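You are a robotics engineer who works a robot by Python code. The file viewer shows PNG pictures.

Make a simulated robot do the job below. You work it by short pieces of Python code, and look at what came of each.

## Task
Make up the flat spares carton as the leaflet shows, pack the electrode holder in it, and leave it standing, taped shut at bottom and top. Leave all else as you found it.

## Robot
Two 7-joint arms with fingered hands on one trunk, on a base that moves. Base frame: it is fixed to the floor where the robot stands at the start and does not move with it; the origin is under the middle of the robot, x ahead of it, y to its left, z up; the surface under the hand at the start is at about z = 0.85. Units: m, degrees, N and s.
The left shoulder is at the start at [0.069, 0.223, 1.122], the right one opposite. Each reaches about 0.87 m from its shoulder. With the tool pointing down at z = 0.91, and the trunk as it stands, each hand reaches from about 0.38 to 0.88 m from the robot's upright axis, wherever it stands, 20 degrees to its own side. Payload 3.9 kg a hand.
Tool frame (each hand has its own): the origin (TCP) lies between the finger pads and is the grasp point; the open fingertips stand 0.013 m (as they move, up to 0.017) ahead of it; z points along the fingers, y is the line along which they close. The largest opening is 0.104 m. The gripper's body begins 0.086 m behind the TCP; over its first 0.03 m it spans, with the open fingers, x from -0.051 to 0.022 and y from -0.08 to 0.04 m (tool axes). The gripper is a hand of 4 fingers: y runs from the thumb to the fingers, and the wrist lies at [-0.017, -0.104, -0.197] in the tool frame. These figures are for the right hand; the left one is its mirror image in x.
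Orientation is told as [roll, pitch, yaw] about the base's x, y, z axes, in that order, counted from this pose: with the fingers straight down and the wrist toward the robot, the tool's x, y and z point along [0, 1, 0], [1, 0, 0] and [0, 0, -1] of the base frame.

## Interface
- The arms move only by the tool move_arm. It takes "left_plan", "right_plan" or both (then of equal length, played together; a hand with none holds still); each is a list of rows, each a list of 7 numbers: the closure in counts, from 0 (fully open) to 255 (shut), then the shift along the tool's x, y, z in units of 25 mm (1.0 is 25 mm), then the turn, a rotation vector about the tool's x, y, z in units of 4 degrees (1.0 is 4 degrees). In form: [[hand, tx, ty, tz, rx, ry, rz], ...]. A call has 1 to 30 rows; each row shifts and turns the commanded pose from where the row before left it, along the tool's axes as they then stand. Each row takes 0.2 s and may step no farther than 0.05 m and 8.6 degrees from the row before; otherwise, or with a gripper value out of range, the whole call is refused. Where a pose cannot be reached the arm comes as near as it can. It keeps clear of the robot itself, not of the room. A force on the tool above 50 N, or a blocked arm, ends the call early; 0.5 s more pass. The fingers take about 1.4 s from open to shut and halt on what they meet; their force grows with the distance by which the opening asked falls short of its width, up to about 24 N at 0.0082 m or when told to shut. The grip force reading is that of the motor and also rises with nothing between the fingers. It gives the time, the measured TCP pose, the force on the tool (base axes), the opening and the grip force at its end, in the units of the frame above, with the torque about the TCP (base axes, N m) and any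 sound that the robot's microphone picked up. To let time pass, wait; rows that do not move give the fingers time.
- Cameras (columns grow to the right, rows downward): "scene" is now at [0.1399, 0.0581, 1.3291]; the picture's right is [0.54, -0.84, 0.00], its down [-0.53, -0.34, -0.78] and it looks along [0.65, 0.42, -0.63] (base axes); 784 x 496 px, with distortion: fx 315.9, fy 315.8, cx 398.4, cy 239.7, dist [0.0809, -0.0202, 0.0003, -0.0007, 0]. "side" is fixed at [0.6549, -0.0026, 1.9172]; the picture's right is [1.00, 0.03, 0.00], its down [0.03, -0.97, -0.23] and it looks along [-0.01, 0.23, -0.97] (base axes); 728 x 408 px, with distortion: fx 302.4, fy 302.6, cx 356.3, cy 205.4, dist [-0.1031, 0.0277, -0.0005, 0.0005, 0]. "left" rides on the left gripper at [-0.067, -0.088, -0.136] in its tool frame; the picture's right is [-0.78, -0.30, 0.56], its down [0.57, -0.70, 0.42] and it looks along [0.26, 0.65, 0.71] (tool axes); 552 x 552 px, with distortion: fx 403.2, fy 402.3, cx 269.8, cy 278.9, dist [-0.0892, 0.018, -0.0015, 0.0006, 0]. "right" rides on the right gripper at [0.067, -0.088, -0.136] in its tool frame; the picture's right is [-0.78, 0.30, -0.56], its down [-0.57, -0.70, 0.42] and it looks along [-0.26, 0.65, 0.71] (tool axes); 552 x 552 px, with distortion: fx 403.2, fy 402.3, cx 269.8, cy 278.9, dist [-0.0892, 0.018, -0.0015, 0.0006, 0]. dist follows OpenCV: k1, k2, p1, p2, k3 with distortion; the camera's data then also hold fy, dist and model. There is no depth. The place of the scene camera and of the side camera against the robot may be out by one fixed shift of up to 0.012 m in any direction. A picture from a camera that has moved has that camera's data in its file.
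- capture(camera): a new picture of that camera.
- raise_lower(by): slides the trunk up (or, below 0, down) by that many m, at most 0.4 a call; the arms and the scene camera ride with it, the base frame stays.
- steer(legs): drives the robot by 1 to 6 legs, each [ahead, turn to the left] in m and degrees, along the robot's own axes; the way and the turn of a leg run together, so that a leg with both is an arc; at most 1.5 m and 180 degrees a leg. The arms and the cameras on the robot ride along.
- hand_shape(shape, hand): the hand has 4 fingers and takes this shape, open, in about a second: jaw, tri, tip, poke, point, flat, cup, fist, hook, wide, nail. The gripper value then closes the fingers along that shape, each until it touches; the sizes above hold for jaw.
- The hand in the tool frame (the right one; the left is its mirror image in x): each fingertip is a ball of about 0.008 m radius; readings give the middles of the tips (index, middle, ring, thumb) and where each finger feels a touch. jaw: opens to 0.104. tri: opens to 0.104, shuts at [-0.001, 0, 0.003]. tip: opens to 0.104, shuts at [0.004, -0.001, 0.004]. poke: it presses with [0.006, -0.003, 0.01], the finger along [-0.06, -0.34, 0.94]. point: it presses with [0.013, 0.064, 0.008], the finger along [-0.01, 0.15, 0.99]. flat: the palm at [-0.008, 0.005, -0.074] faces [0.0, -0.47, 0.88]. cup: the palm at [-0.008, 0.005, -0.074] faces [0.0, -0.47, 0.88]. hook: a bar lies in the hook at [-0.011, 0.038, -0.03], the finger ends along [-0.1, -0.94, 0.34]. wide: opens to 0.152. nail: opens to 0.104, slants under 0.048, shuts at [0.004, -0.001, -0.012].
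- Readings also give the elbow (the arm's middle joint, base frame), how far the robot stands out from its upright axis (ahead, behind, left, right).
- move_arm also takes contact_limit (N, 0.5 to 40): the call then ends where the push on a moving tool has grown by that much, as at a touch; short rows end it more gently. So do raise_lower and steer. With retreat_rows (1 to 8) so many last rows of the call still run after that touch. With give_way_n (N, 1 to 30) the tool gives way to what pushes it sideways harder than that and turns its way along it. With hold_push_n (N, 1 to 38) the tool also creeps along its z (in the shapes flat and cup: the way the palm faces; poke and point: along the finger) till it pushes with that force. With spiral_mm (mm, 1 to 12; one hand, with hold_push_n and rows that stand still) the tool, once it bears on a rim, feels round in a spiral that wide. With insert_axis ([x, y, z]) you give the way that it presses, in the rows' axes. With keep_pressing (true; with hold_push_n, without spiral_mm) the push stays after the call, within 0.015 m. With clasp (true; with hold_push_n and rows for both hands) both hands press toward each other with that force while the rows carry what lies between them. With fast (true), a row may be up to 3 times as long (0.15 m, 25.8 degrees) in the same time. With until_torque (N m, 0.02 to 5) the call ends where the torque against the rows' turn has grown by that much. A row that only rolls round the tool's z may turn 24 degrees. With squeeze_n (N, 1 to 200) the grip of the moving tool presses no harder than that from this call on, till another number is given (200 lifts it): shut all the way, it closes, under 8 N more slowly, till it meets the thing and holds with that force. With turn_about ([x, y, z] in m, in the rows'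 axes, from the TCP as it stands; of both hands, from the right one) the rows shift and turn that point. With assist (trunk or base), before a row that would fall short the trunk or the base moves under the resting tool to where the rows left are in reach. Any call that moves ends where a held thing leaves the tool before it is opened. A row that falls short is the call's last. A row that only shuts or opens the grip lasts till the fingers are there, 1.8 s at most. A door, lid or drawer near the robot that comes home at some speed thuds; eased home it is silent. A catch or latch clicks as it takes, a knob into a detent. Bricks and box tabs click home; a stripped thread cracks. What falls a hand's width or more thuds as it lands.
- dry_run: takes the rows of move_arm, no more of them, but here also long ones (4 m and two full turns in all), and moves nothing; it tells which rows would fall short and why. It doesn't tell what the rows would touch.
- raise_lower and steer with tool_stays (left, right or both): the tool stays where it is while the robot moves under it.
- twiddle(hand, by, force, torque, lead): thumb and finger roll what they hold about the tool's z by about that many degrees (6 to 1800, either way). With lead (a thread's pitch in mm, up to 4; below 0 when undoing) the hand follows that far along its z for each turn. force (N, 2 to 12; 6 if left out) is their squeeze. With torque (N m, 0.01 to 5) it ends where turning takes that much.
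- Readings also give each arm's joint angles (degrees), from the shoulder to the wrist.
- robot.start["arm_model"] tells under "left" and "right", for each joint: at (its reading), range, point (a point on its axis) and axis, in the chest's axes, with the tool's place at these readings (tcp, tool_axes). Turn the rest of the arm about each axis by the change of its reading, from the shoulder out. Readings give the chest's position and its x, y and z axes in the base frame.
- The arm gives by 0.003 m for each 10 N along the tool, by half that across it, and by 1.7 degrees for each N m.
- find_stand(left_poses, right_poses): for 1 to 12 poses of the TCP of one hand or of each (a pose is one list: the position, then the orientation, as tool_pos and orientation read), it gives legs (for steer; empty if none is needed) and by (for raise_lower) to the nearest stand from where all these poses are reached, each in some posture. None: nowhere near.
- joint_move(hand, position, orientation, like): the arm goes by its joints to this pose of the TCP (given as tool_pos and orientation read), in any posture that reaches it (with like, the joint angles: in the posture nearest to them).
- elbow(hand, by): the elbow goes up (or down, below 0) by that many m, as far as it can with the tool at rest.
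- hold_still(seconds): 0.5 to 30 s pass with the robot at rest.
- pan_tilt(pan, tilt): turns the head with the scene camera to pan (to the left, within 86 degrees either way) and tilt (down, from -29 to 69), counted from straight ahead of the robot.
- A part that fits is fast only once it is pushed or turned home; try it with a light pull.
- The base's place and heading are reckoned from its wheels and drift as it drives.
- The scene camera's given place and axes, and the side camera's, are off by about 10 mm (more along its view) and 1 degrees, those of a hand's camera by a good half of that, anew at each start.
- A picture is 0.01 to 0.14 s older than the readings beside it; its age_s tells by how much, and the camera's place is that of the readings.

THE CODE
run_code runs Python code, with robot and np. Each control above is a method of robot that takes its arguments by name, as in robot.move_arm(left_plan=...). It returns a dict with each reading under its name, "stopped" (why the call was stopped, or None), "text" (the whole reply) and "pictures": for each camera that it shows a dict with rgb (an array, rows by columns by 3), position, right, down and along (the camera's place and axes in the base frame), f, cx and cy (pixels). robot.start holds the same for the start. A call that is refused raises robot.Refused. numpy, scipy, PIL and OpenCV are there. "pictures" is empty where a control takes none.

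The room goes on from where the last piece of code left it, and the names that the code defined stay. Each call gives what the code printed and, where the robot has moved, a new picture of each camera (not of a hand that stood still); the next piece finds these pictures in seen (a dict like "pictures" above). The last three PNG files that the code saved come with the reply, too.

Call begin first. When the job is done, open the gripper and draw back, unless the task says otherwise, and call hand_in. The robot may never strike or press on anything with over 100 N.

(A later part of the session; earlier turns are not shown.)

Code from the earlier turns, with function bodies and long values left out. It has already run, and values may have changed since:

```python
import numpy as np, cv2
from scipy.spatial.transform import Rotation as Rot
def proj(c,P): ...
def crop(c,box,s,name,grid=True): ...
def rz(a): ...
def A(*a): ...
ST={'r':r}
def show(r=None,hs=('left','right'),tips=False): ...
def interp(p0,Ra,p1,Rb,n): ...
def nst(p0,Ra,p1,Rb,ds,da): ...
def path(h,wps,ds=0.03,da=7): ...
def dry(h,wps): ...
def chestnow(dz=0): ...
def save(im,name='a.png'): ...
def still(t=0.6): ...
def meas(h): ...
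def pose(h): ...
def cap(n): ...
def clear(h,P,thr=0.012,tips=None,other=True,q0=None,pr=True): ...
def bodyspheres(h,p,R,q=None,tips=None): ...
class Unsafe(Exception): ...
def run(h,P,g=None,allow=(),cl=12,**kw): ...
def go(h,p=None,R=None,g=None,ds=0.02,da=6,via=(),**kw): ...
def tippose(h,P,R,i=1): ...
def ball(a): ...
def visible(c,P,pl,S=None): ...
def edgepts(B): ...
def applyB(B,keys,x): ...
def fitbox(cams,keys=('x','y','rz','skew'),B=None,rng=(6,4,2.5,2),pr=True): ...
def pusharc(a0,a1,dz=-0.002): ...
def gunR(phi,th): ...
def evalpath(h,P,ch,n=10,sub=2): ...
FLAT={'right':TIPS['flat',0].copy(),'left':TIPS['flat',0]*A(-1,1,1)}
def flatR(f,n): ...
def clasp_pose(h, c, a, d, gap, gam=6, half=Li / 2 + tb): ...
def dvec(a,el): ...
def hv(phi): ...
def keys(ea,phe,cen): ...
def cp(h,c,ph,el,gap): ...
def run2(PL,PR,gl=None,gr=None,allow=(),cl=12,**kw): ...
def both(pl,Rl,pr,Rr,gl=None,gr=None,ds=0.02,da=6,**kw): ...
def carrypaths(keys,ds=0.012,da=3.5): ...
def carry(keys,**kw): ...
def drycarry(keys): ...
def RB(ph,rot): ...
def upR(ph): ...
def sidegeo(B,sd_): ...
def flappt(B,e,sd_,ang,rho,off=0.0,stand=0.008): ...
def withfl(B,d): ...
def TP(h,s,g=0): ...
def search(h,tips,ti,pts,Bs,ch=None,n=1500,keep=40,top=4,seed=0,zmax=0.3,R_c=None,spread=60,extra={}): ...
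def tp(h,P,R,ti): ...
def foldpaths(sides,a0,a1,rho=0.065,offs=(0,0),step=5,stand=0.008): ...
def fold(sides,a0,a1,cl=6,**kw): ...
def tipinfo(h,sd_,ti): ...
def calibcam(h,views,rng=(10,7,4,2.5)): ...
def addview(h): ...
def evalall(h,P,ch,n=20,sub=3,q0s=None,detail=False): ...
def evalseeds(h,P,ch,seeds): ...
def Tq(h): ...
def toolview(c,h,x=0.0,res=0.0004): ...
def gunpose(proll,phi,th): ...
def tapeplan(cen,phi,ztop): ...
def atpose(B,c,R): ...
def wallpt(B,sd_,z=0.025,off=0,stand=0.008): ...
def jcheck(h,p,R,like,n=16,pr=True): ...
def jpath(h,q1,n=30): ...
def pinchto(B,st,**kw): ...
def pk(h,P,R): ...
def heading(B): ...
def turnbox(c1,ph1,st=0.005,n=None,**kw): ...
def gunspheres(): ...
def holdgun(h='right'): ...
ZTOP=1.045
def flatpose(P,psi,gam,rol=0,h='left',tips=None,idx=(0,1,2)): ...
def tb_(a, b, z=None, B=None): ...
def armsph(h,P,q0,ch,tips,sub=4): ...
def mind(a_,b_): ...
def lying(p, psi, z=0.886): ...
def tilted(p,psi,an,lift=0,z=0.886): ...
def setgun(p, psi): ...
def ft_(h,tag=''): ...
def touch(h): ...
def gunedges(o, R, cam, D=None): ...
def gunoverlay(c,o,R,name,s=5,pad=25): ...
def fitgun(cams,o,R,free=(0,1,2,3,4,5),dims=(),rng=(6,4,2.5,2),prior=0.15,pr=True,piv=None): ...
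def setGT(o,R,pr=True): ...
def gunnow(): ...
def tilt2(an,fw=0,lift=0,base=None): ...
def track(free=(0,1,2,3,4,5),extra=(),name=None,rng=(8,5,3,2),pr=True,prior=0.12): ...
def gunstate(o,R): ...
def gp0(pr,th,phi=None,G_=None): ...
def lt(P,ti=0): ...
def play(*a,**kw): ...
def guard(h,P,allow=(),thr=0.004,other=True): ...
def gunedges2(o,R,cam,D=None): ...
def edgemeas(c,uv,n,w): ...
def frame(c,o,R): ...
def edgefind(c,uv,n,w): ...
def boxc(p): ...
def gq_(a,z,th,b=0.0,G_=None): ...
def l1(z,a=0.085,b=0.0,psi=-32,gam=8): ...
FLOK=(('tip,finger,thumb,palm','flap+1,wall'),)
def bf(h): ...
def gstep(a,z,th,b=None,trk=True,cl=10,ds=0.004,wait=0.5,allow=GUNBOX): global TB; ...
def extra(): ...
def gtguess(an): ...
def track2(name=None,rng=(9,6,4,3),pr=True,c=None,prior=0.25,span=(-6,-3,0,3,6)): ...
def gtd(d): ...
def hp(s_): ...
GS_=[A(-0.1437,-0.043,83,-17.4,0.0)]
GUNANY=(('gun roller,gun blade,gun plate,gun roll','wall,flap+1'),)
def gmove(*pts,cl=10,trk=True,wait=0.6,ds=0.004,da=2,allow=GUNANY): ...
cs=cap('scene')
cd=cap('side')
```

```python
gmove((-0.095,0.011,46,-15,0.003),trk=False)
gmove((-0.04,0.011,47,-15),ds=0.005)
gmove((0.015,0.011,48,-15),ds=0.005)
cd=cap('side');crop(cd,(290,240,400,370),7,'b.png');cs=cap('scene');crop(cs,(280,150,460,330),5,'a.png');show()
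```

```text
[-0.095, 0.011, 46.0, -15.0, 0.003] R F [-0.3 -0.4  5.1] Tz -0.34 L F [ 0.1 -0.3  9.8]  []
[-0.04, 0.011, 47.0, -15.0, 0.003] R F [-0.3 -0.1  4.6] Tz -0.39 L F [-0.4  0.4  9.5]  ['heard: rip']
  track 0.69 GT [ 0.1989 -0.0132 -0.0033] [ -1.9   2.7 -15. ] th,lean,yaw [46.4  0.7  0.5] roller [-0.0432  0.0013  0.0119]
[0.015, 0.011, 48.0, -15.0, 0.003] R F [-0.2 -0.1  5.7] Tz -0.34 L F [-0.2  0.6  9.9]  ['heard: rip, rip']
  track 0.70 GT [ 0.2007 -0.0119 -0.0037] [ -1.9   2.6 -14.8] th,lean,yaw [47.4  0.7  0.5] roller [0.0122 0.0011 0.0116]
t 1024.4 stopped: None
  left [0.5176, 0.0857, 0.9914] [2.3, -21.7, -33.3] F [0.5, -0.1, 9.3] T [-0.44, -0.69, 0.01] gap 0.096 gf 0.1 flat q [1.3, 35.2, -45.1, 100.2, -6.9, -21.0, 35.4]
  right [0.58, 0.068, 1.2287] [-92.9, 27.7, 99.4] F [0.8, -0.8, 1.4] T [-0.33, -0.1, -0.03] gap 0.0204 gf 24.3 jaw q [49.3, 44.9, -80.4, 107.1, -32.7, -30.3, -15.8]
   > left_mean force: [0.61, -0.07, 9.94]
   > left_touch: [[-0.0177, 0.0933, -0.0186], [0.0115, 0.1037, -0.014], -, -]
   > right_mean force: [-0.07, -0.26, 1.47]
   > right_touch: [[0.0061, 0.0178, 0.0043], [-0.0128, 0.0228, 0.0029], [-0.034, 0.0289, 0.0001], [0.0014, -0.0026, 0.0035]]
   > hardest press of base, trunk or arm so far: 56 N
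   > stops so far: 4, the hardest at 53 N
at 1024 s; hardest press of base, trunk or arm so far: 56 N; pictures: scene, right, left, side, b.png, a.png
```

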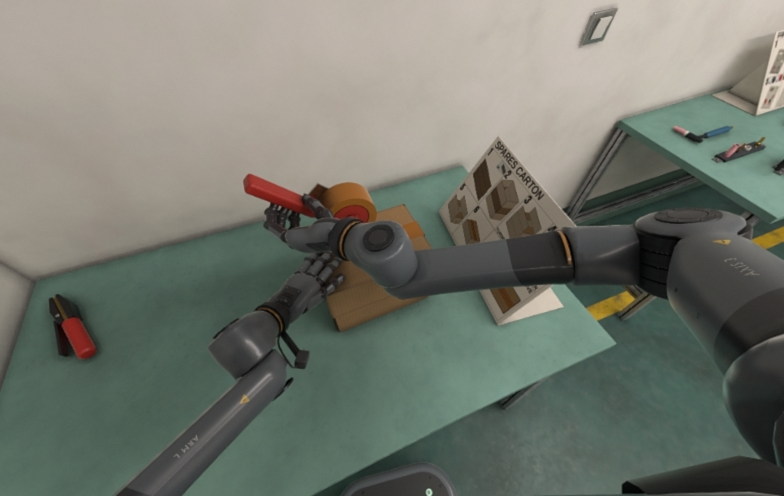

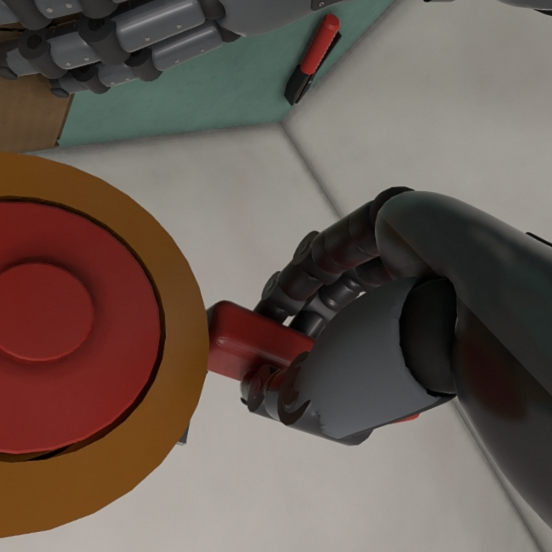

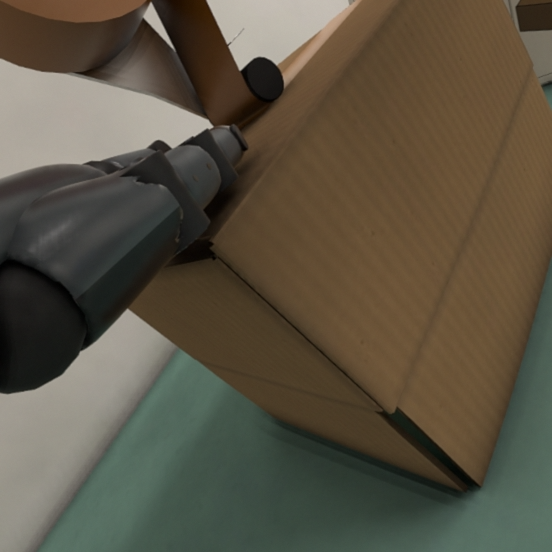

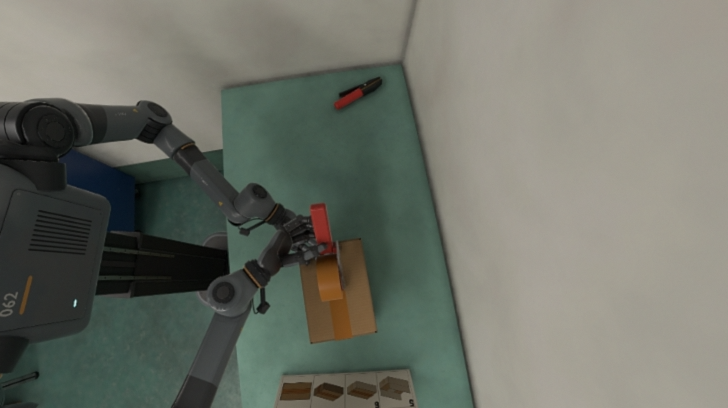

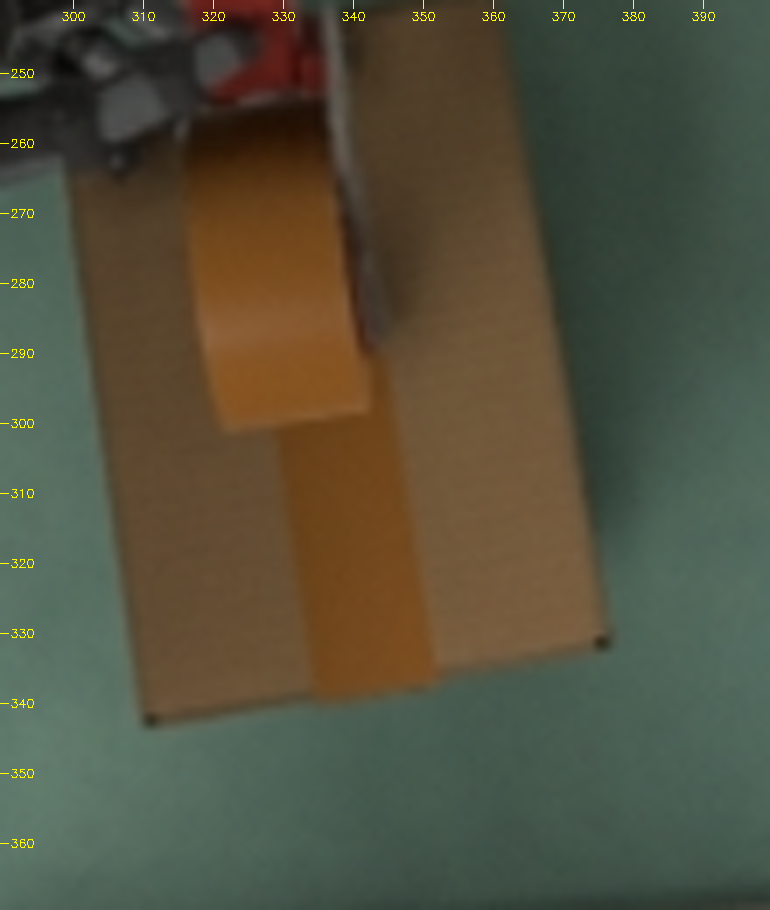

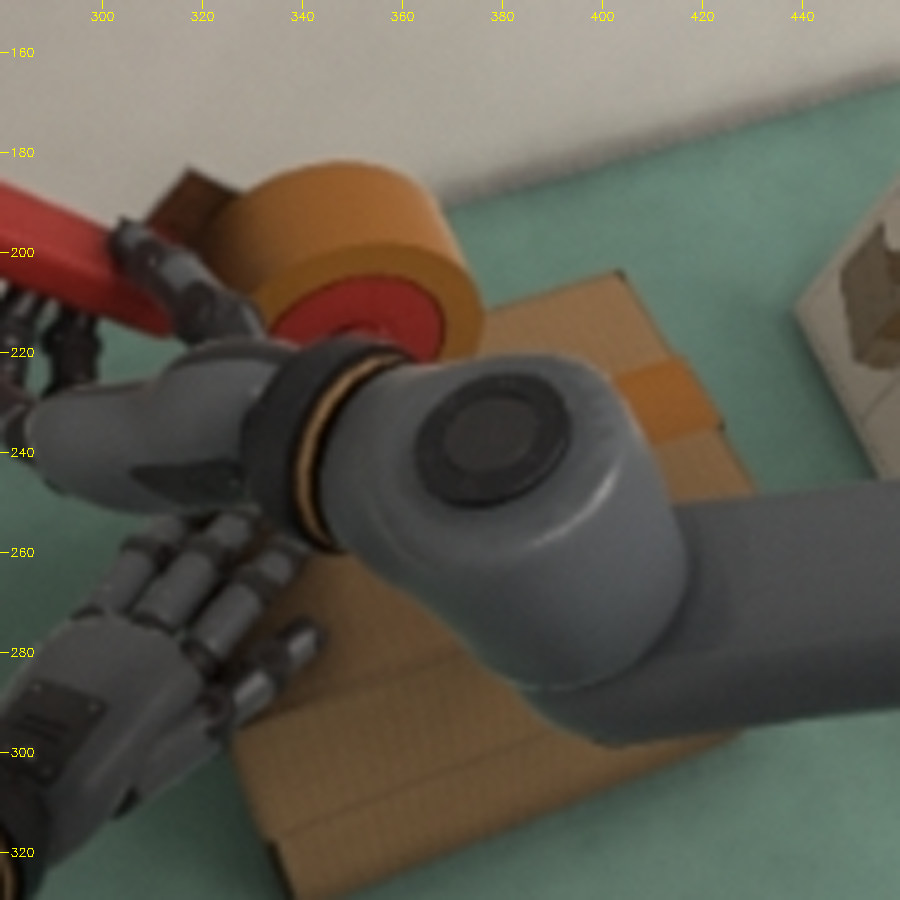

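```python
def gtd(d): return dict(p=A(0.1995-0.00002*(d+12)**2,0.0405+0.00355*d-0.00001*max(0,d)**2,-0.003),R=Rot.from_rotvec(np.radians([-1.5,2.3,0])).as_matrix()@rz(d))
JT=np.array(ST['r']['right_fingertips']);qR=np.array(ST['r']['right_joint angles']);qL=np.array(ST['r']['left_joint angles'])
for chz in (1.46,1.40):
  ch=(A(0,0,chz),np.eye(3))
  for th,d in ((30,18),(15,18),(5,16),(-5,13)):
    P=[pose('right'),hp((0.13,0.011,max(th,25),-14,0)),hp((0.146,0.0,th,d,0)),hp((0.146,-0.07,th,d,0))]
    RS,mm=armsph('right',P,qR,ch,JT);out=[]
    for psi,gam,a_ in ((-25,-10,0.03),(-12,-10,0.03),(-25,0,0.03)):
        pl=flatpose(tb_(a_,-0.07),psi,gam);LS,ml=armsph('left',[pose('left'),pl],qL,ch,FLAT['left'])
        d_=[mind((LS[-1][0],LS[-1][1],LS[-1][2]),(x[0],x[1],x[2])) for x in RS];d_=[x for x in d_ if 'gun' not in x[2]] or [(9,)]
        out.append((min(d_),int(ml),np.round(LS[-1][3][:2]).tolist()))
    print(chz,th,d,'m%.0f'%mm,np.round(RS[-1][3]),out)
```

```text
1.46 30 18 m19 [ 58.  -4. -95.  69.  -3. -63. -68.] [((0.024, 'wrist', 'wrist'), 14, [-25.0, -8.0]), ((9,), -50, [-34.0, -23.0]), ((-0.006, 'wrist', 'wrist'), 30, [-19.0, 8.0])]
1.46 15 18 m0 [  56.  -22. -101.   41.    3.  -61.  -77.] [((0.035, 'wrist', 'forearm'), 14, [-25.0, -8.0]), ((0.061, 'wrist', 'forearm'), -50, [-34.0, -23.0]), ((-0.009, 'wrist', 'forearm'), 30, [-19.0, 8.0])]
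1.46 5 16 m-828 [  51.  -23. -109.   33.    7.  -64.  -84.] [((-0.013, 'wrist', 'forearm'), 14, [-25.0, -8.0]), ((0.026, 'wrist', 'forearm'), -50, [-34.0, -23.0]), ((-0.047, 'wrist', 'forearm'), 30, [-19.0, 8.0])]
1.46 -5 13 m-1192 [  56.  -23. -128.   36.   25.  -66.  -82.] [((-0.042, 'wrist', 'forearm'), 14, [-25.0, -8.0]), ((0.01, 'wrist', 'forearm'), -50, [-34.0, -23.0]), ((-0.062, 'wrist', 'forearm'), 30, [-19.0, 8.0])]
1.4 30 18 m23 [ 70.   0. -96.  80.   8. -68. -65.] [((0.02, 'wrist', 'wrist'), 23, [-24.0, 1.0]), ((9,), 26, [-20.0, 3.0]), ((-0.005, 'wrist', 'wrist'), 32, [-12.0, 19.0])]
1.4 15 18 m8 [  68.  -15. -101.   59.   13.  -70.  -76.] [((0.024, 'wrist', 'forearm'), 23, [-24.0, 1.0]), ((0.039, 'wrist', 'forearm'), 26, [-20.0, 3.0]), ((-0.022, 'wrist', 'forearm'), 32, [-12.0, 19.0])]
1.4 5 16 m-76 [  64.  -23. -105.   45.   14.  -68.  -82.] [((0.002, 'wrist', 'forearm'), 23, [-24.0, 1.0]), ((0.024, 'wrist', 'forearm'), 26, [-20.0, 3.0]), ((-0.035, 'wrist', 'forearm'), 32, [-12.0, 19.0])]
1.4 -5 13 m-646 [  69.  -23. -122.   47.   31.  -70.  -80.] [((-0.026, 'wrist', 'forearm'), 23, [-24.0, 1.0]), ((0.007, 'wrist', 'forearm'), 26, [-20.0, 3.0]), ((-0.063, 'wrist', 'forearm'), 32, [-12.0, 19.0])]
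at 1024 s; hardest press of base, trunk or arm so far: 56 N; pictures: none, as the robot has not moved
```

```python
for d in (-11,-7,-4,-1):
    f=gmove((0.015,0.0115,48,d),trk=False)
    if f[2]<1.9: break
f=gmove((0.045,0.0115,48,d),trk=True,ds=0.003)
cl_=cap('left');crop(cl_,(130,0,380,180),4,'a.png')
```

```text
[0.015, 0.0115, 48.0, -11.0, 0.003] R F [ 0.4 -0.1  6. ] Tz -0.22 L F [0.1 0.2 9.7]  []
[0.015, 0.0115, 48.0, -7.0, 0.003] R F [ 0.1 -0.1  3.4] Tz -0.10 L F [-0.  -0.5  9.6]  []
[0.015, 0.0115, 48.0, -4.0, 0.003] R F [-0.1  0.4  2.9] Tz -0.03 L F [-0.3 -0.3  9.6]  []
[0.015, 0.0115, 48.0, -1.0, 0.003] R F [0.2 0.  1.8] Tz 0.11 L F [ 0.3 -0.8  9.6]  []
[0.045, 0.0115, 48.0, -1.0, 0.003] R F [ 0.2 -0.1  1.8] Tz 0.05 L F [-0.6  0.4  9.7]  []
  track 0.87 GT [ 0.2015  0.035  -0.0049] [-1.6  3.1 -2.6] th,lean,yaw [46.4  0.8  0.2] roller [ 0.0398 -0.0003  0.0106]
at 1034 s; hardest press of base, trunk or arm so far: 56 N; pictures: scene, right, side, a.png
```

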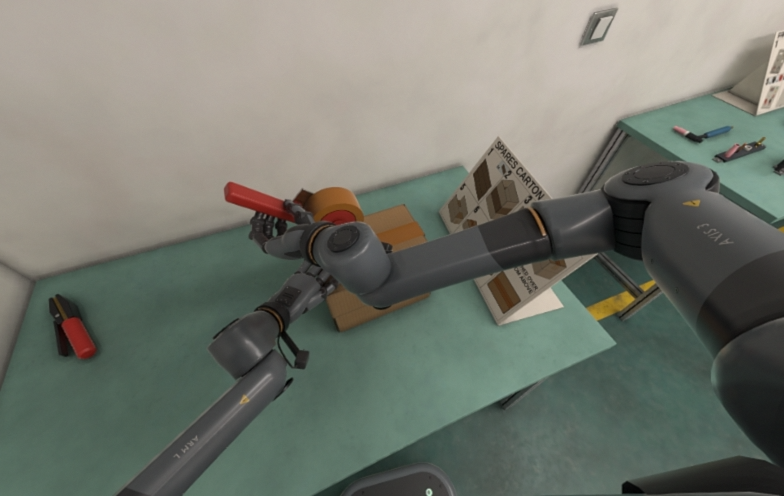

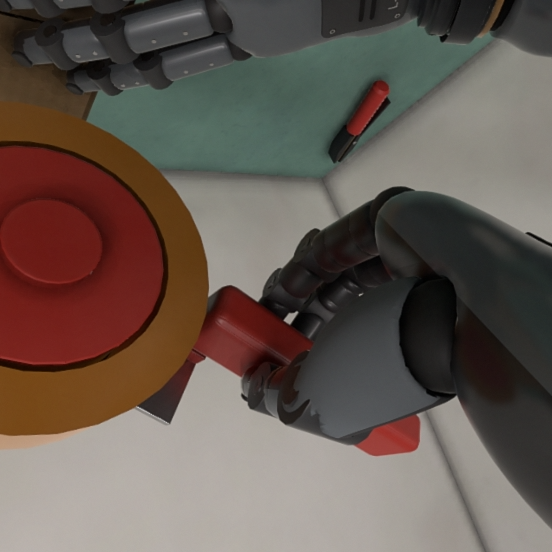

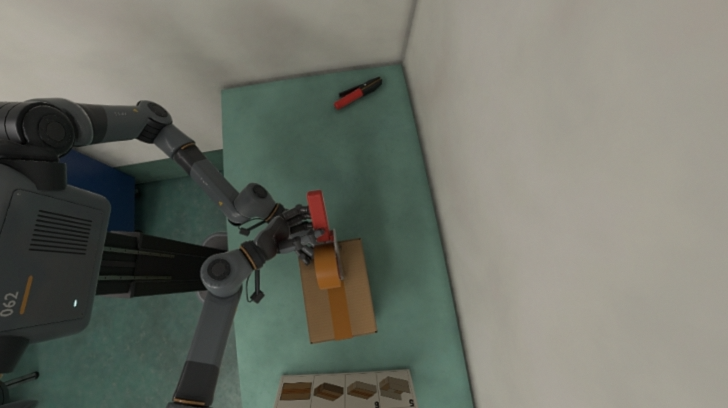

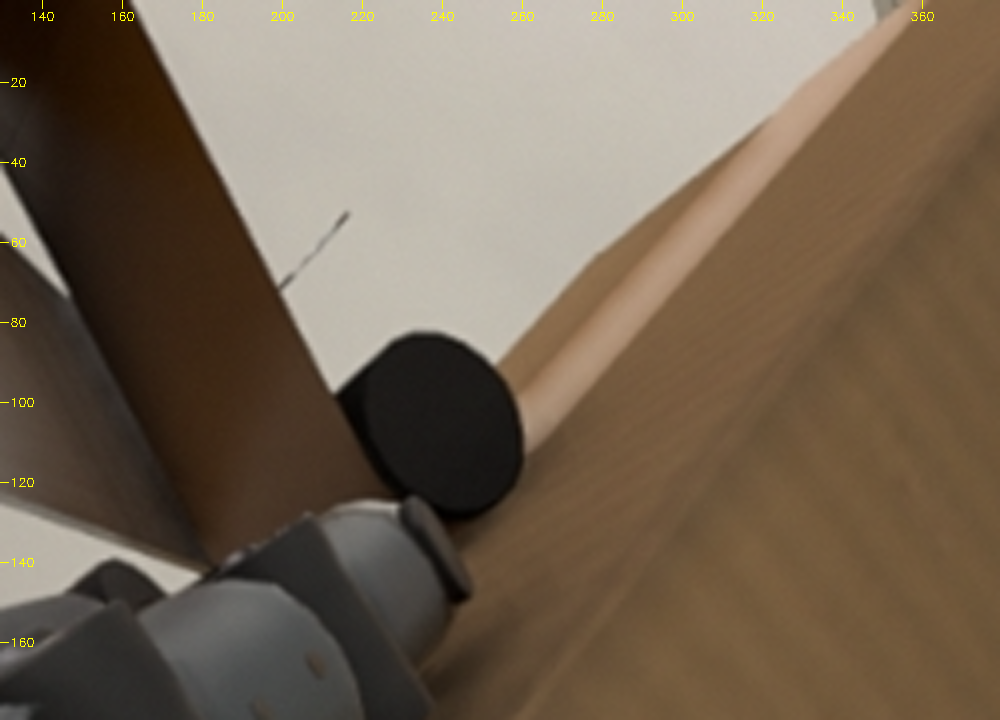

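```python
f=gmove((0.044,0.012,48,4),trk=False,ds=0.003)
f=gmove((0.043,0.024,48,5),trk=True,ds=0.003)
cl_=cap('left');crop(cl_,(130,0,380,180),4,'a.png')
```

```text
[0.044, 0.012, 48.0, 4.0, 0.003] R F [-0.1  0.1  1. ] Tz 0.18 L F [-0.  -0.1  9.4]  []
[0.043, 0.024, 48.0, 5.0, 0.003] R F [ 0.2  0.3 -0.2] Tz 0.29 L F [-0.1  0.   9.8]  []
  track 0.69 GT [ 0.1982  0.0664 -0.0013] [-0.2  2.1  6.8] th,lean,yaw [49.7 -1.2  0.5] roller [0.0452 0.0061 0.0147]
at 1038 s; hardest press of base, trunk or arm so far: 56 N; pictures: scene, right, side, a.png
```

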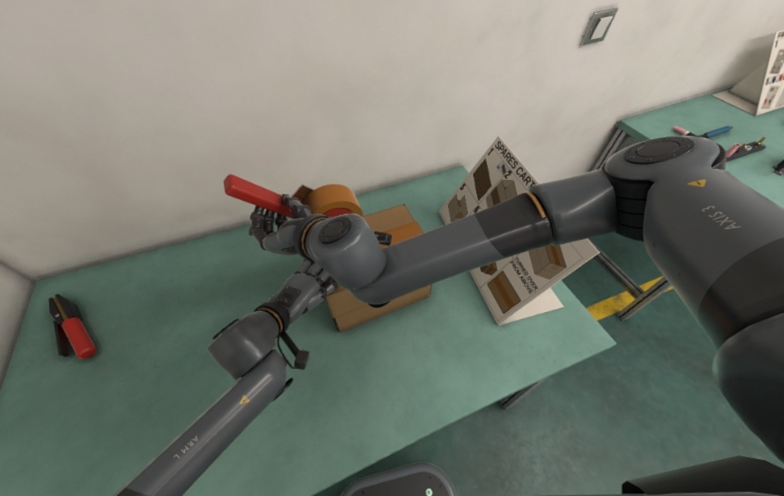

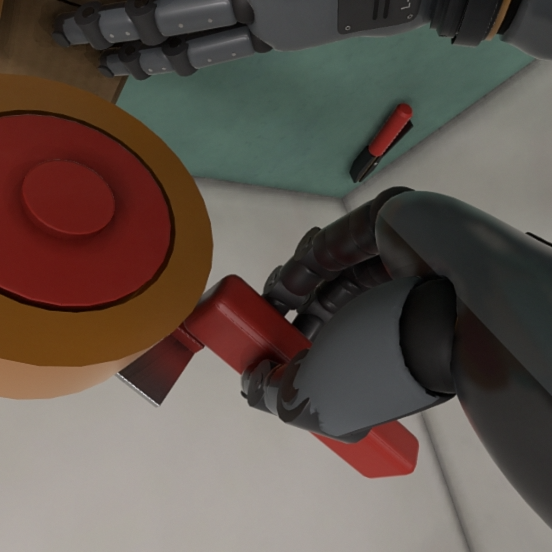

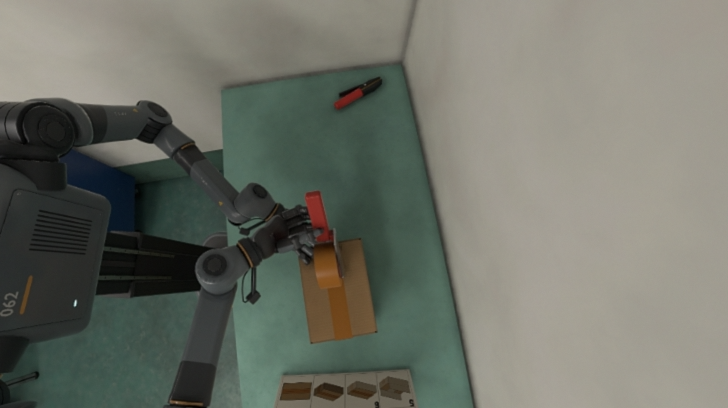

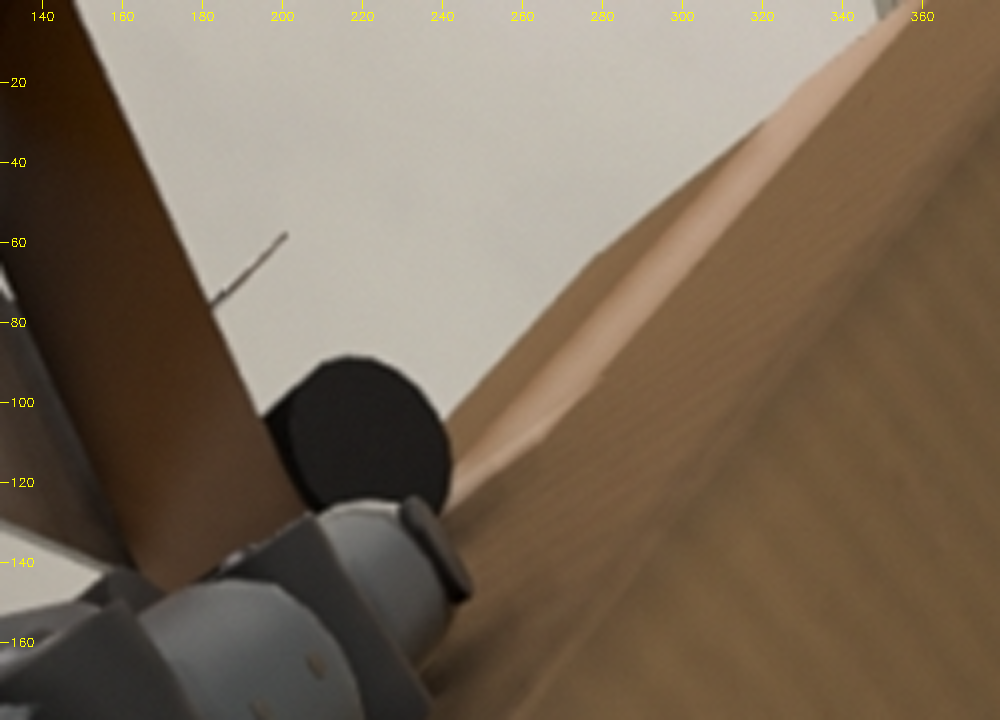

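```python
for a_ in (-0.02,0.0,0.01,0.02,0.03,0.04):
    print(a_,[np.round(proj(cl_,tb_(a_,b_,ZTOP-0.001))[0],1).tolist() for b_ in (-0.024,0.024)])
o,R=gunnow();print(np.round(proj(cl_,o+R[:,2]*0.027),1))
crop(cl_,(225,70,315,140),11,'a.png')
```

```text
-0.02 [[299.7, 72.2], [257.5, 104.5]]
0.0 [[283.6, 90.8], [242.3, 121.6]]
0.01 [[275.0, 100.6], [234.3, 130.6]]
0.02 [[266.2, 110.9], [226.1, 140.0]]
0.03 [[257.0, 121.6], [217.7, 149.6]]
0.04 [[247.4, 132.7], [208.9, 159.6]]
[[219.4 119.4]]
at 1038 s; hardest press of base, trunk or arm so far: 56 N; pictures: a.png
```

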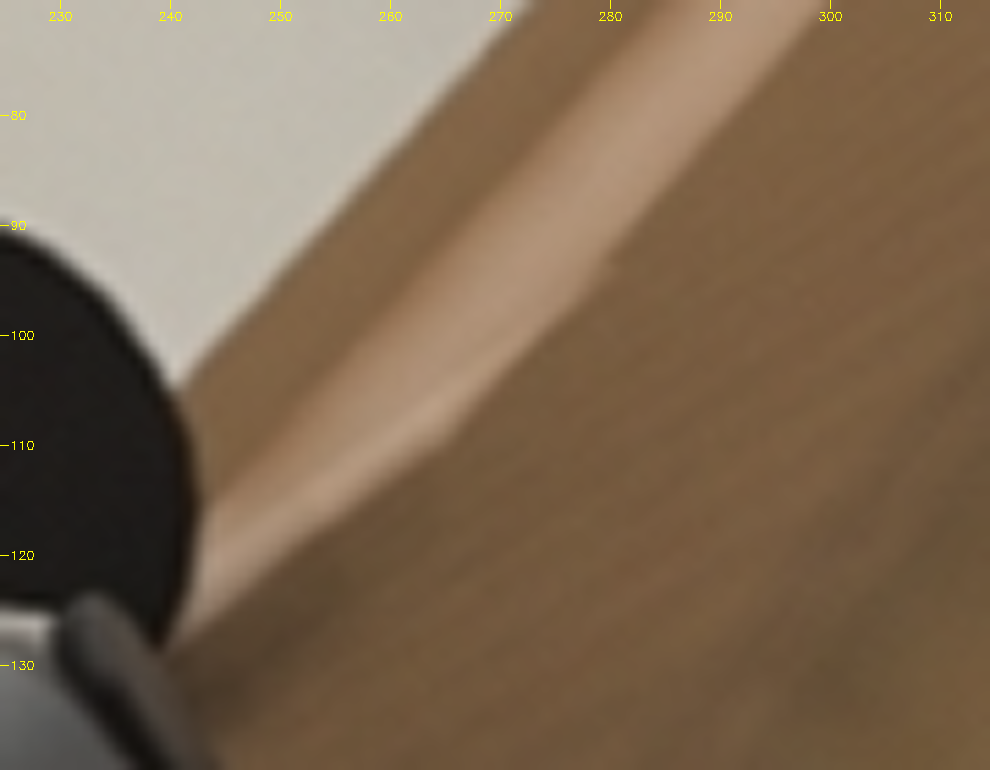

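```python
f=gmove((0.044,0.012,48,2,0.002),(0.046,0.0115,48,-9),trk=True,ds=0.003)
def l2(z,a=0.03,b=-0.07,psi=-28,gam=-8,rol=0): return flatpose(tb_(a,b,ZTOP+z),psi,gam,rol=rol)
qL=np.array(ST['r']['left_joint angles']);qR=np.array(ST['r']['right_joint angles']);ch=chestnow()
P=[pose('right'),hp((0.13,0.011,42,-12,0)),hp((0.146,0.0,35,18,0)),hp((0.146,-0.07,35,20,0))]
RS,mm=armsph('right',P,qR,ch,JT);print(mm)
def mind2(a_,b_):
    k=np.array(['gun' not in n for n in b_[0]]);return mind(a_,([n for n in b_[0] if 'gun' not in n],b_[1][k],b_[2][k]))
for psi,gam,a_ in ((-28,-8,0.03),(-35,-8,0.05),(-35,-12,0.05),(-45,-12,0.06),(-28,-12,0.03)):
    pl=l2(0,a_,-0.07,psi,gam)
    for q0 in (qL,A(6,37,-63,88,-89,-32,126)):
        LS,ml=armsph('left',[pl],q0,ch,FLAT['left']);print(psi,gam,a_,np.round(LS[-1][3]),min(mind2(LS[-1],x) for x in RS))
```

```text
Traceback (most recent call last):
  File "code141", line 12, in gmove
    r=run('right',P,allow=allow,cl=cl);ex=extra();still(wait);GS_[0]=s0
  File "code40", line 20, in run
    guard(h,P,allow)
    ~~~~~^^^^^^^^^^^
  File "code127", line 10, in guard
    _guard(h,P,allow,thr,other)
    ~~~~~~^^^^^^^^^^^^^^^^^^^^^
  File "code40", line 14, in guard
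    if bad: raise Unsafe(str((h,len(P),bad)))
            ^^^^^^^^^^^^^^^^^^^^^^^^^^^^^^^^^
Unsafe: ('right', 11, {('gun roller', 'other arm'): (-0.01, 7), ('gun blade', 'other arm'): (-0.007, 10)})
at 1038 s; hardest press of base, trunk or arm so far: 56 N; pictures: none, as the robot has not moved
```

```python
GUNANY2=GUNANY+(('gun roller,gun blade,gun plate','other'),)
f=gmove((0.044,0.012,48,2,0.002),(0.046,0.0115,48,-9),trk=True,ds=0.003,allow=GUNANY2)
def l2(z,a=0.03,b=-0.07,psi=-28,gam=-8,rol=0): return flatpose(tb_(a,b,ZTOP+z),psi,gam,rol=rol)
qL=np.array(ST['r']['left_joint angles']);qR=np.array(ST['r']['right_joint angles']);ch=chestnow()
P=[pose('right'),hp((0.13,0.011,42,-12,0)),hp((0.146,0.0,35,18,0)),hp((0.146,-0.07,35,20,0))]
RS,mm=armsph('right',P,qR,ch,JT);print(mm)
def mind2(a_,b_):
    k=np.array(['gun' not in n for n in b_[0]]);return mind(a_,([n for n in b_[0] if 'gun' not in n],b_[1][k],b_[2][k]))
for psi,gam,a_ in ((-28,-8,0.03),(-35,-8,0.05),(-35,-12,0.05),(-45,-12,0.06),(-28,-12,0.03)):
    pl=l2(0,a_,-0.07,psi,gam)
    for q0 in (qL,A(6,37,-63,88,-89,-32,126)):
        LS,ml=armsph('left',[pl],q0,ch,FLAT['left']);print(psi,gam,a_,np.round(LS[-1][3]),min(mind2(LS[-1],x) for x in RS))
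```

```text
[0.046, 0.0115, 48.0, -9.0, 0.002] R F [-0.  -0.3  5.1] Tz -0.30 L F [-0.6  0.2  9.5]  ['heard: rip']
  track 0.82 GT [ 0.2016  0.0067 -0.0025] [-2.3  2.9 -9.1] th,lean,yaw [47.1  0.7 -0.3] roller [0.0412 0.0003 0.0119]
22.842095743462234
-28 -8 0.03 [-21.   0. -32.  89. -40.   2.  30.] (0.011, 'wrist', 'wrist')
-28 -8 0.03 [  8.  34. -62.  87. -84. -28. 120.] (0.018, 'forearm', 'wrist')
-35 -8 0.05 [-15.  16. -37.  92. -27.   2.  31.] (0.002, 'wrist', 'wrist')
-35 -8 0.05 [ 15.  44. -68.  88. -94. -25. 139.] (0.007, 'forearm', 'wrist')
-35 -12 0.05 [-16.  11. -34.  88. -28.   9.  28.] (0.021, 'wrist', 'wrist')
-35 -12 0.05 [ 19.  43. -73.  84. -99. -31. 147.] (0.015, 'forearm', 'wrist')
-45 -12 0.06 [ -7.  27. -42.  88. -14.  13.  29.] (0.03, 'wrist', 'wrist')
-45 -12 0.06 [  35.   50.  -88.   82. -108.  -34.  168.] (0.014, 'forearm', 'wrist')
-28 -12 0.03 [-22.  -4. -28.  85. -39.  10.  25.] (0.03, 'wrist', 'wrist')
-28 -12 0.03 [ 12.  35. -66.  83. -92. -32. 132.] (0.025, 'forearm', 'wrist')
at 1042 s; hardest press of base, trunk or arm so far: 56 N; pictures: scene, right, side
```

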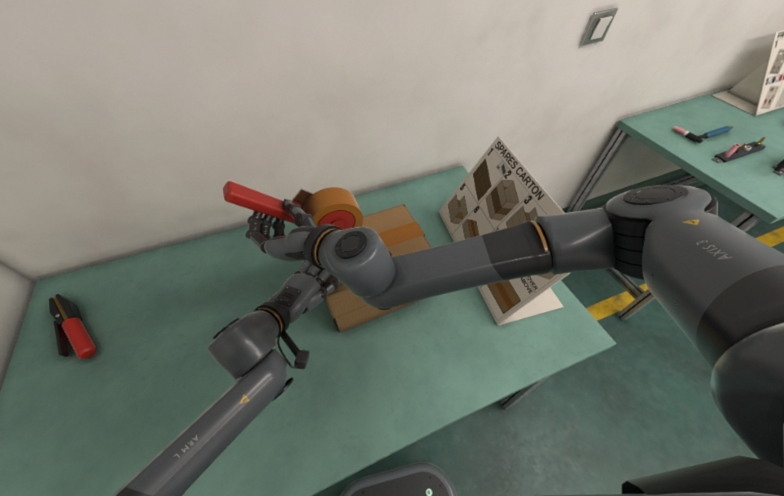

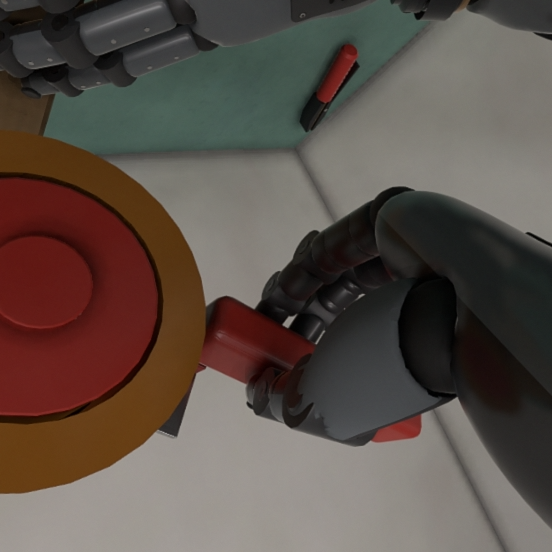

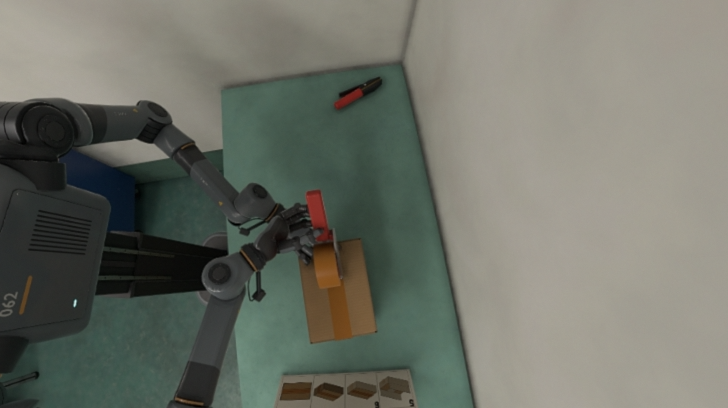

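```python
LOK=FLOK+(('tip,finger,thumb','other'),)
go('left',*l1(0.002),allow=LOK,cl=None,ds=0.004);still(0.5);print(np.round(bf('left'),1),np.round(bf('right')+A(0,0,4.2),1))
go('left',*l1(0.012),allow=LOK,cl=None,ds=0.004);still(0.5);print(np.round(bf('left'),1),np.round(bf('right')+A(0,0,4.2),1),touch('left'),extra())
cl_=cap('left');save(cl_['rgb'],'a.png')
W=[l2(0.018,0.09,-0.055,-40,0),l2(0.028,0.065,-0.078,-45,-12)]
print(dry('left',W));clear('left',path('left',W,0.02,6),thr=0.012)
```

```text
[ 0.  -0.  -0.2] [ 0.8 -0.5  7.7]
[-0.4  0.1  0.2] [0.7 0.1 8.3] [] []
every row is in reach
left fingertips at the last pose, as now bent (base frame): [[0.493, -0.014, 1.08], [0.52, -0.003, 1.083], [0.533, 0.024, 1.081], [0.444, 0.0, 1.072]]
clear left n 6 margin 38 err 0.000 q [ -8.  32. -43.  97. -11.   9.  27.] {}
at 1046 s; hardest press of base, trunk or arm so far: 56 N; pictures: scene, left, side, a.png
```

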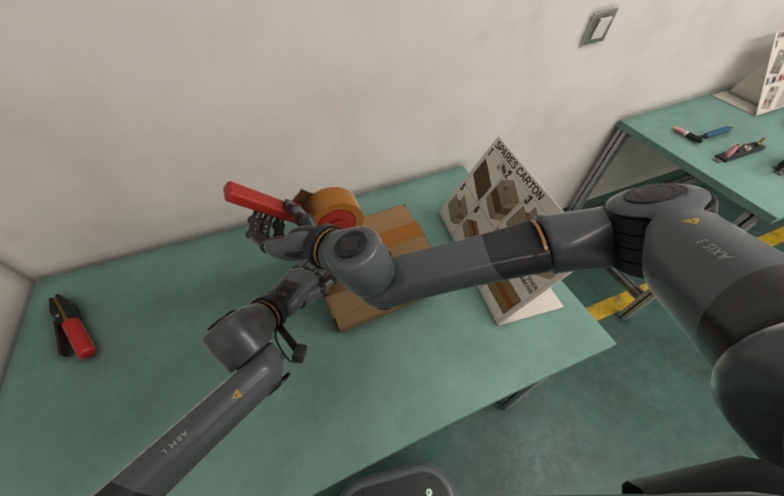

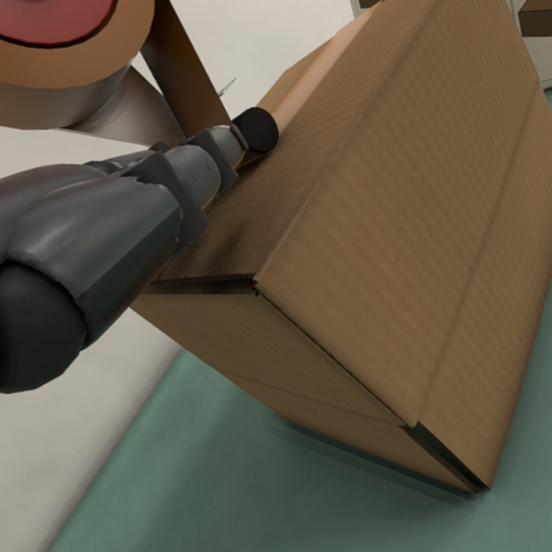

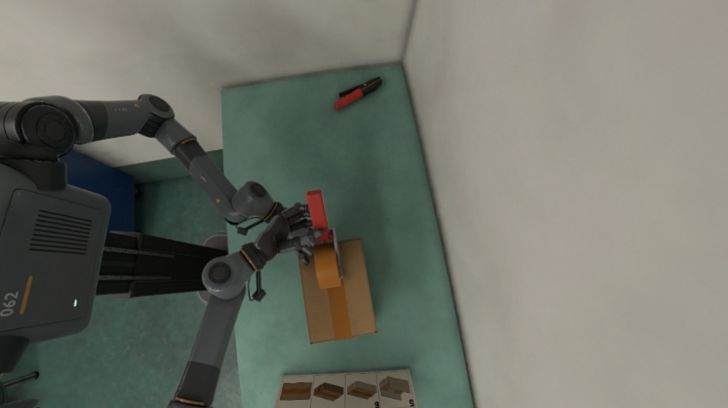

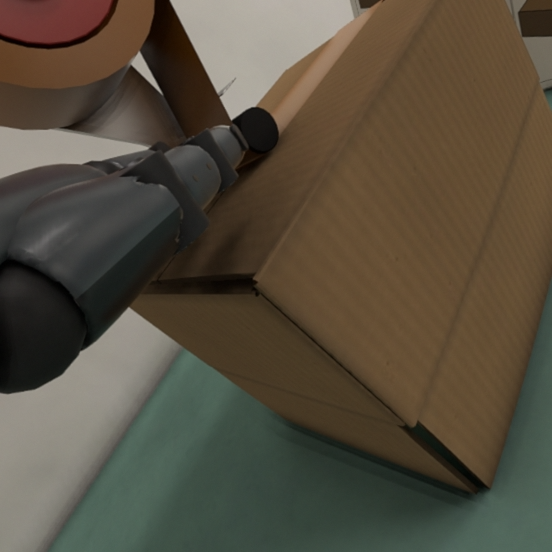

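```python
go('left',*l2(0.022,0.10,-0.085,-38,4),allow=LOK,cl=6,ds=0.01);still(0.5)
for d in (-5,-2,0,2,3.5):
    f=gmove((0.046,0.013,48,d),trk=False,allow=GUNANY2)
    if f[2]<1.9: break
c0_=cap('left');track2()
f=gmove((0.095,0.013,48,d),trk=True,ds=0.003,allow=GUNANY2);print(np.round(f,1))
f=gmove((0.094,0.014,48,5),(0.092,0.026,48,6),trk=True,ds=0.003,allow=GUNANY2)
cl_=cap('left');save(np.hstack([c0_['rgb'],cl_['rgb']]),'b.png')
for a_ in (0.04,0.06,0.08,0.10): print(a_,[np.round(proj(cl_,tb_(a_,b_,ZTOP))[0],1).tolist() for b_ in (-0.024,0.024)])
crop(cl_,(130,20,380,240),4,'a.png')
```

```text
[0.046, 0.013, 48.0, -5.0, 0.002] R F [-0.2 -0.1  5.6] Tz -0.30 L F [-0.  -0.2  0.2]  []
[0.046, 0.013, 48.0, -2.0, 0.002] R F [ 0.  -0.2  4.9] Tz -0.20 L F [ 0.   0.  -0.1]  []
[0.046, 0.013, 48.0, 0.0, 0.002] R F [0.4 0.  3.7] Tz -0.08 L F [ 0.4 -0.  -0.4]  []
[0.046, 0.013, 48.0, 2.0, 0.002] R F [0.2 0.4 1.9] Tz 0.06 L F [ 0.2  0.4 -0.3]  []
  track 0.72 GT [ 0.2028  0.0426 -0.0036] [-1.1  2.7  0.4] th,lean,yaw [46.4  0.2  0.5] roller [ 0.0387 -0.0005  0.011 ]
[0.095, 0.013, 48.0, 2.0, 0.002] R F [ 0.2 -0.   2.3] Tz 0.07 L F [-0.3  0.2 -0.1]  []
  track 0.91 GT [ 0.2019  0.0434 -0.0042] [-1.5  2.8  0.3] th,lean,yaw [46.4  0.4 -0.1] roller [ 0.0892 -0.0008  0.0111]
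[ 0.2 -0.   2.3]
[0.092, 0.026, 48.0, 6.0, 0.002] R F [ 0.1 -0.1  0.4] Tz 0.30 L F [ 0.1  0.2 -0. ]  []
  track 0.89 GT [ 0.1959  0.0652 -0.0047] [-0.5  2.9  6.5] th,lean,yaw [48.5 -0.2  0.9] roller [ 0.0925 -0.0015  0.0198]
0.04 [[202.0, 207.8], [175.4, 223.1]]
0.06 [[186.8, 225.3], [161.3, 239.0]]
0.08 [[170.7, 244.0], [146.3, 256.0]]
0.1 [[153.5, 264.1], [130.6, 273.9]]
at 1064 s; hardest press of base, trunk or arm so far: 56 N; pictures: scene, right, left, side, b.png, a.png
```

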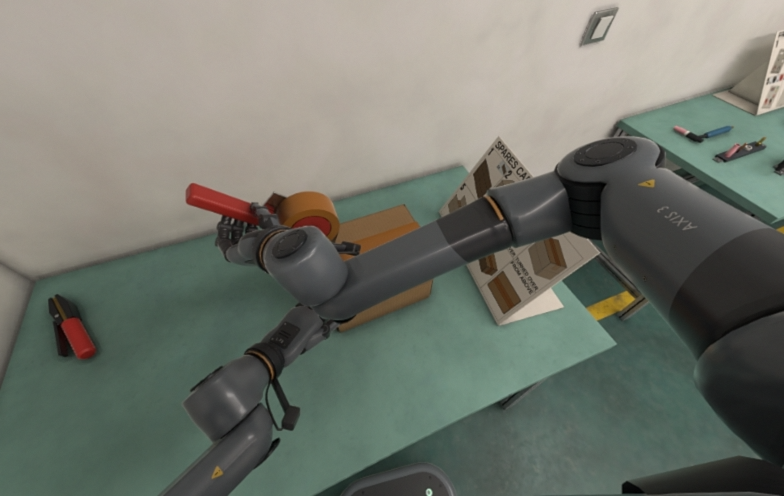

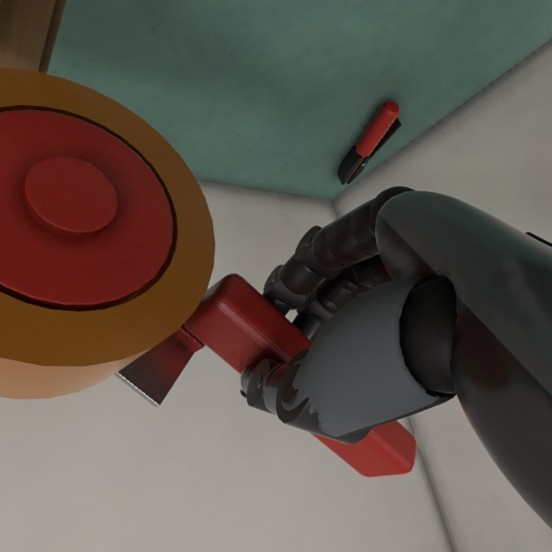

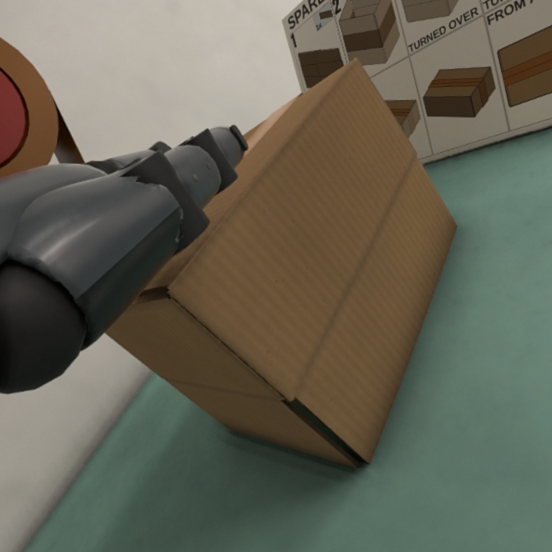

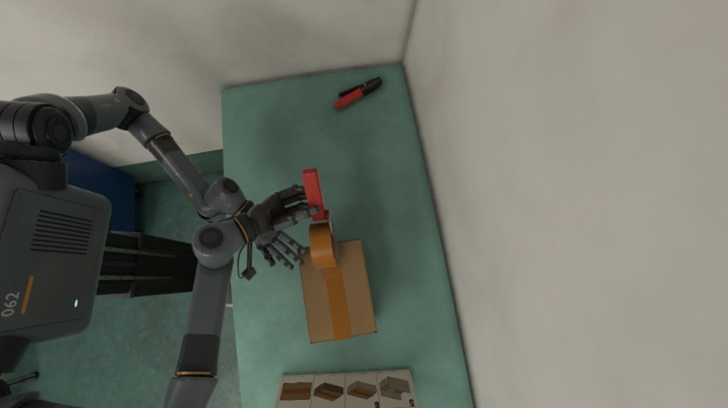

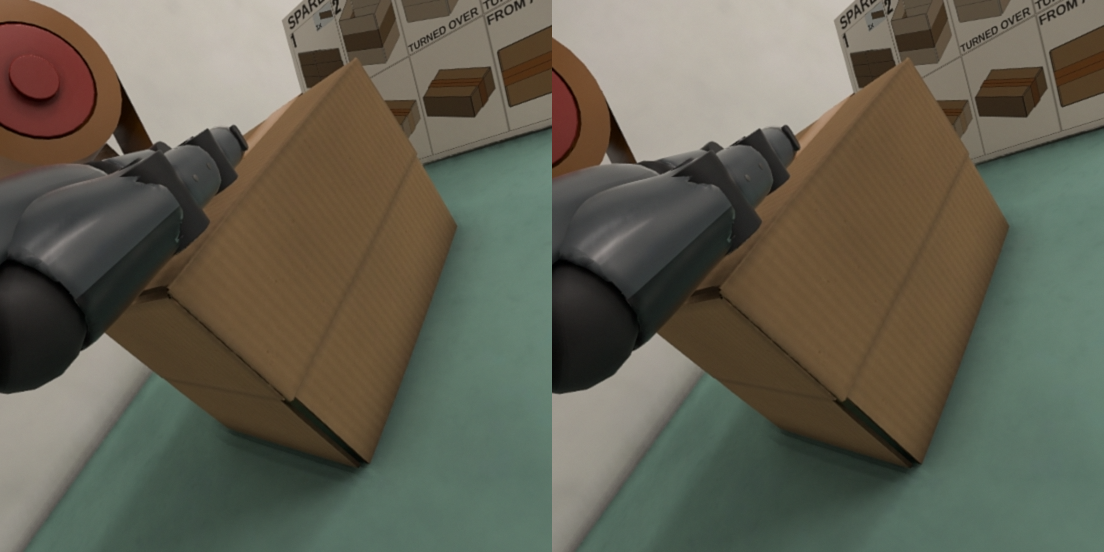

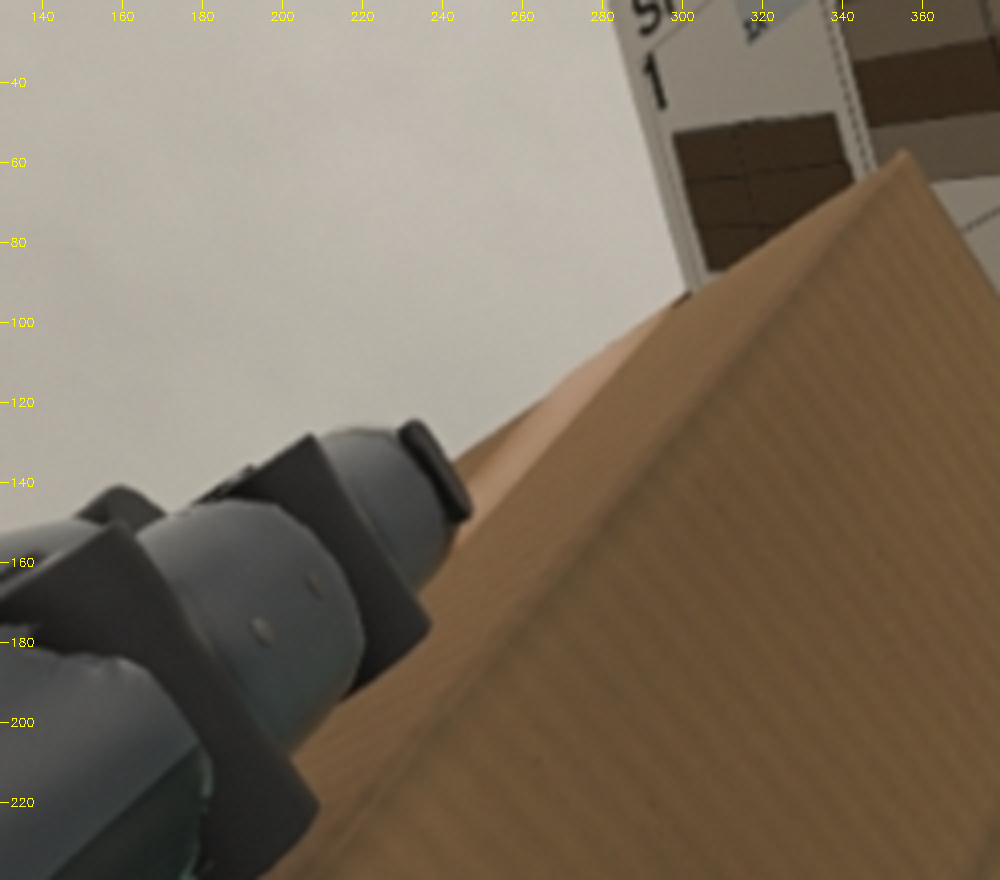

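```python
go('left',*l2(0.075,0.10,-0.105,-34,-10),allow=FLOK,cl=6,ds=0.01);still(0.5)
cl_=cap('left')
for a_ in (0.02,0.04,0.06,0.08,0.10): print(a_,[np.round(proj(cl_,tb_(a_,b_,ZTOP))[0],1).tolist() for b_ in (-0.024,0.024)])
u=proj(cl_,tb_(0.06,0,ZTOP))[0].astype(int);crop(cl_,(max(0,u[0]-90),u[1]-90,u[0]+90,u[1]+90),6,'a.png');print(ST['r']['left_joint angles'])
```

```text
0.02 [[275.7, 268.8], [251.5, 280.2]]
0.04 [[260.4, 283.5], [237.3, 293.6]]
0.06 [[244.2, 299.1], [222.4, 307.6]]
0.08 [[227.0, 315.6], [206.8, 322.3]]
0.1 [[208.8, 333.0], [190.3, 337.8]]
[-25.5, 26.7, -36.7, 114.1, -21.4, -3.3, 27.7]
at 1066 s; hardest press of base, trunk or arm so far: 56 N; pictures: scene, left, side, a.png
```

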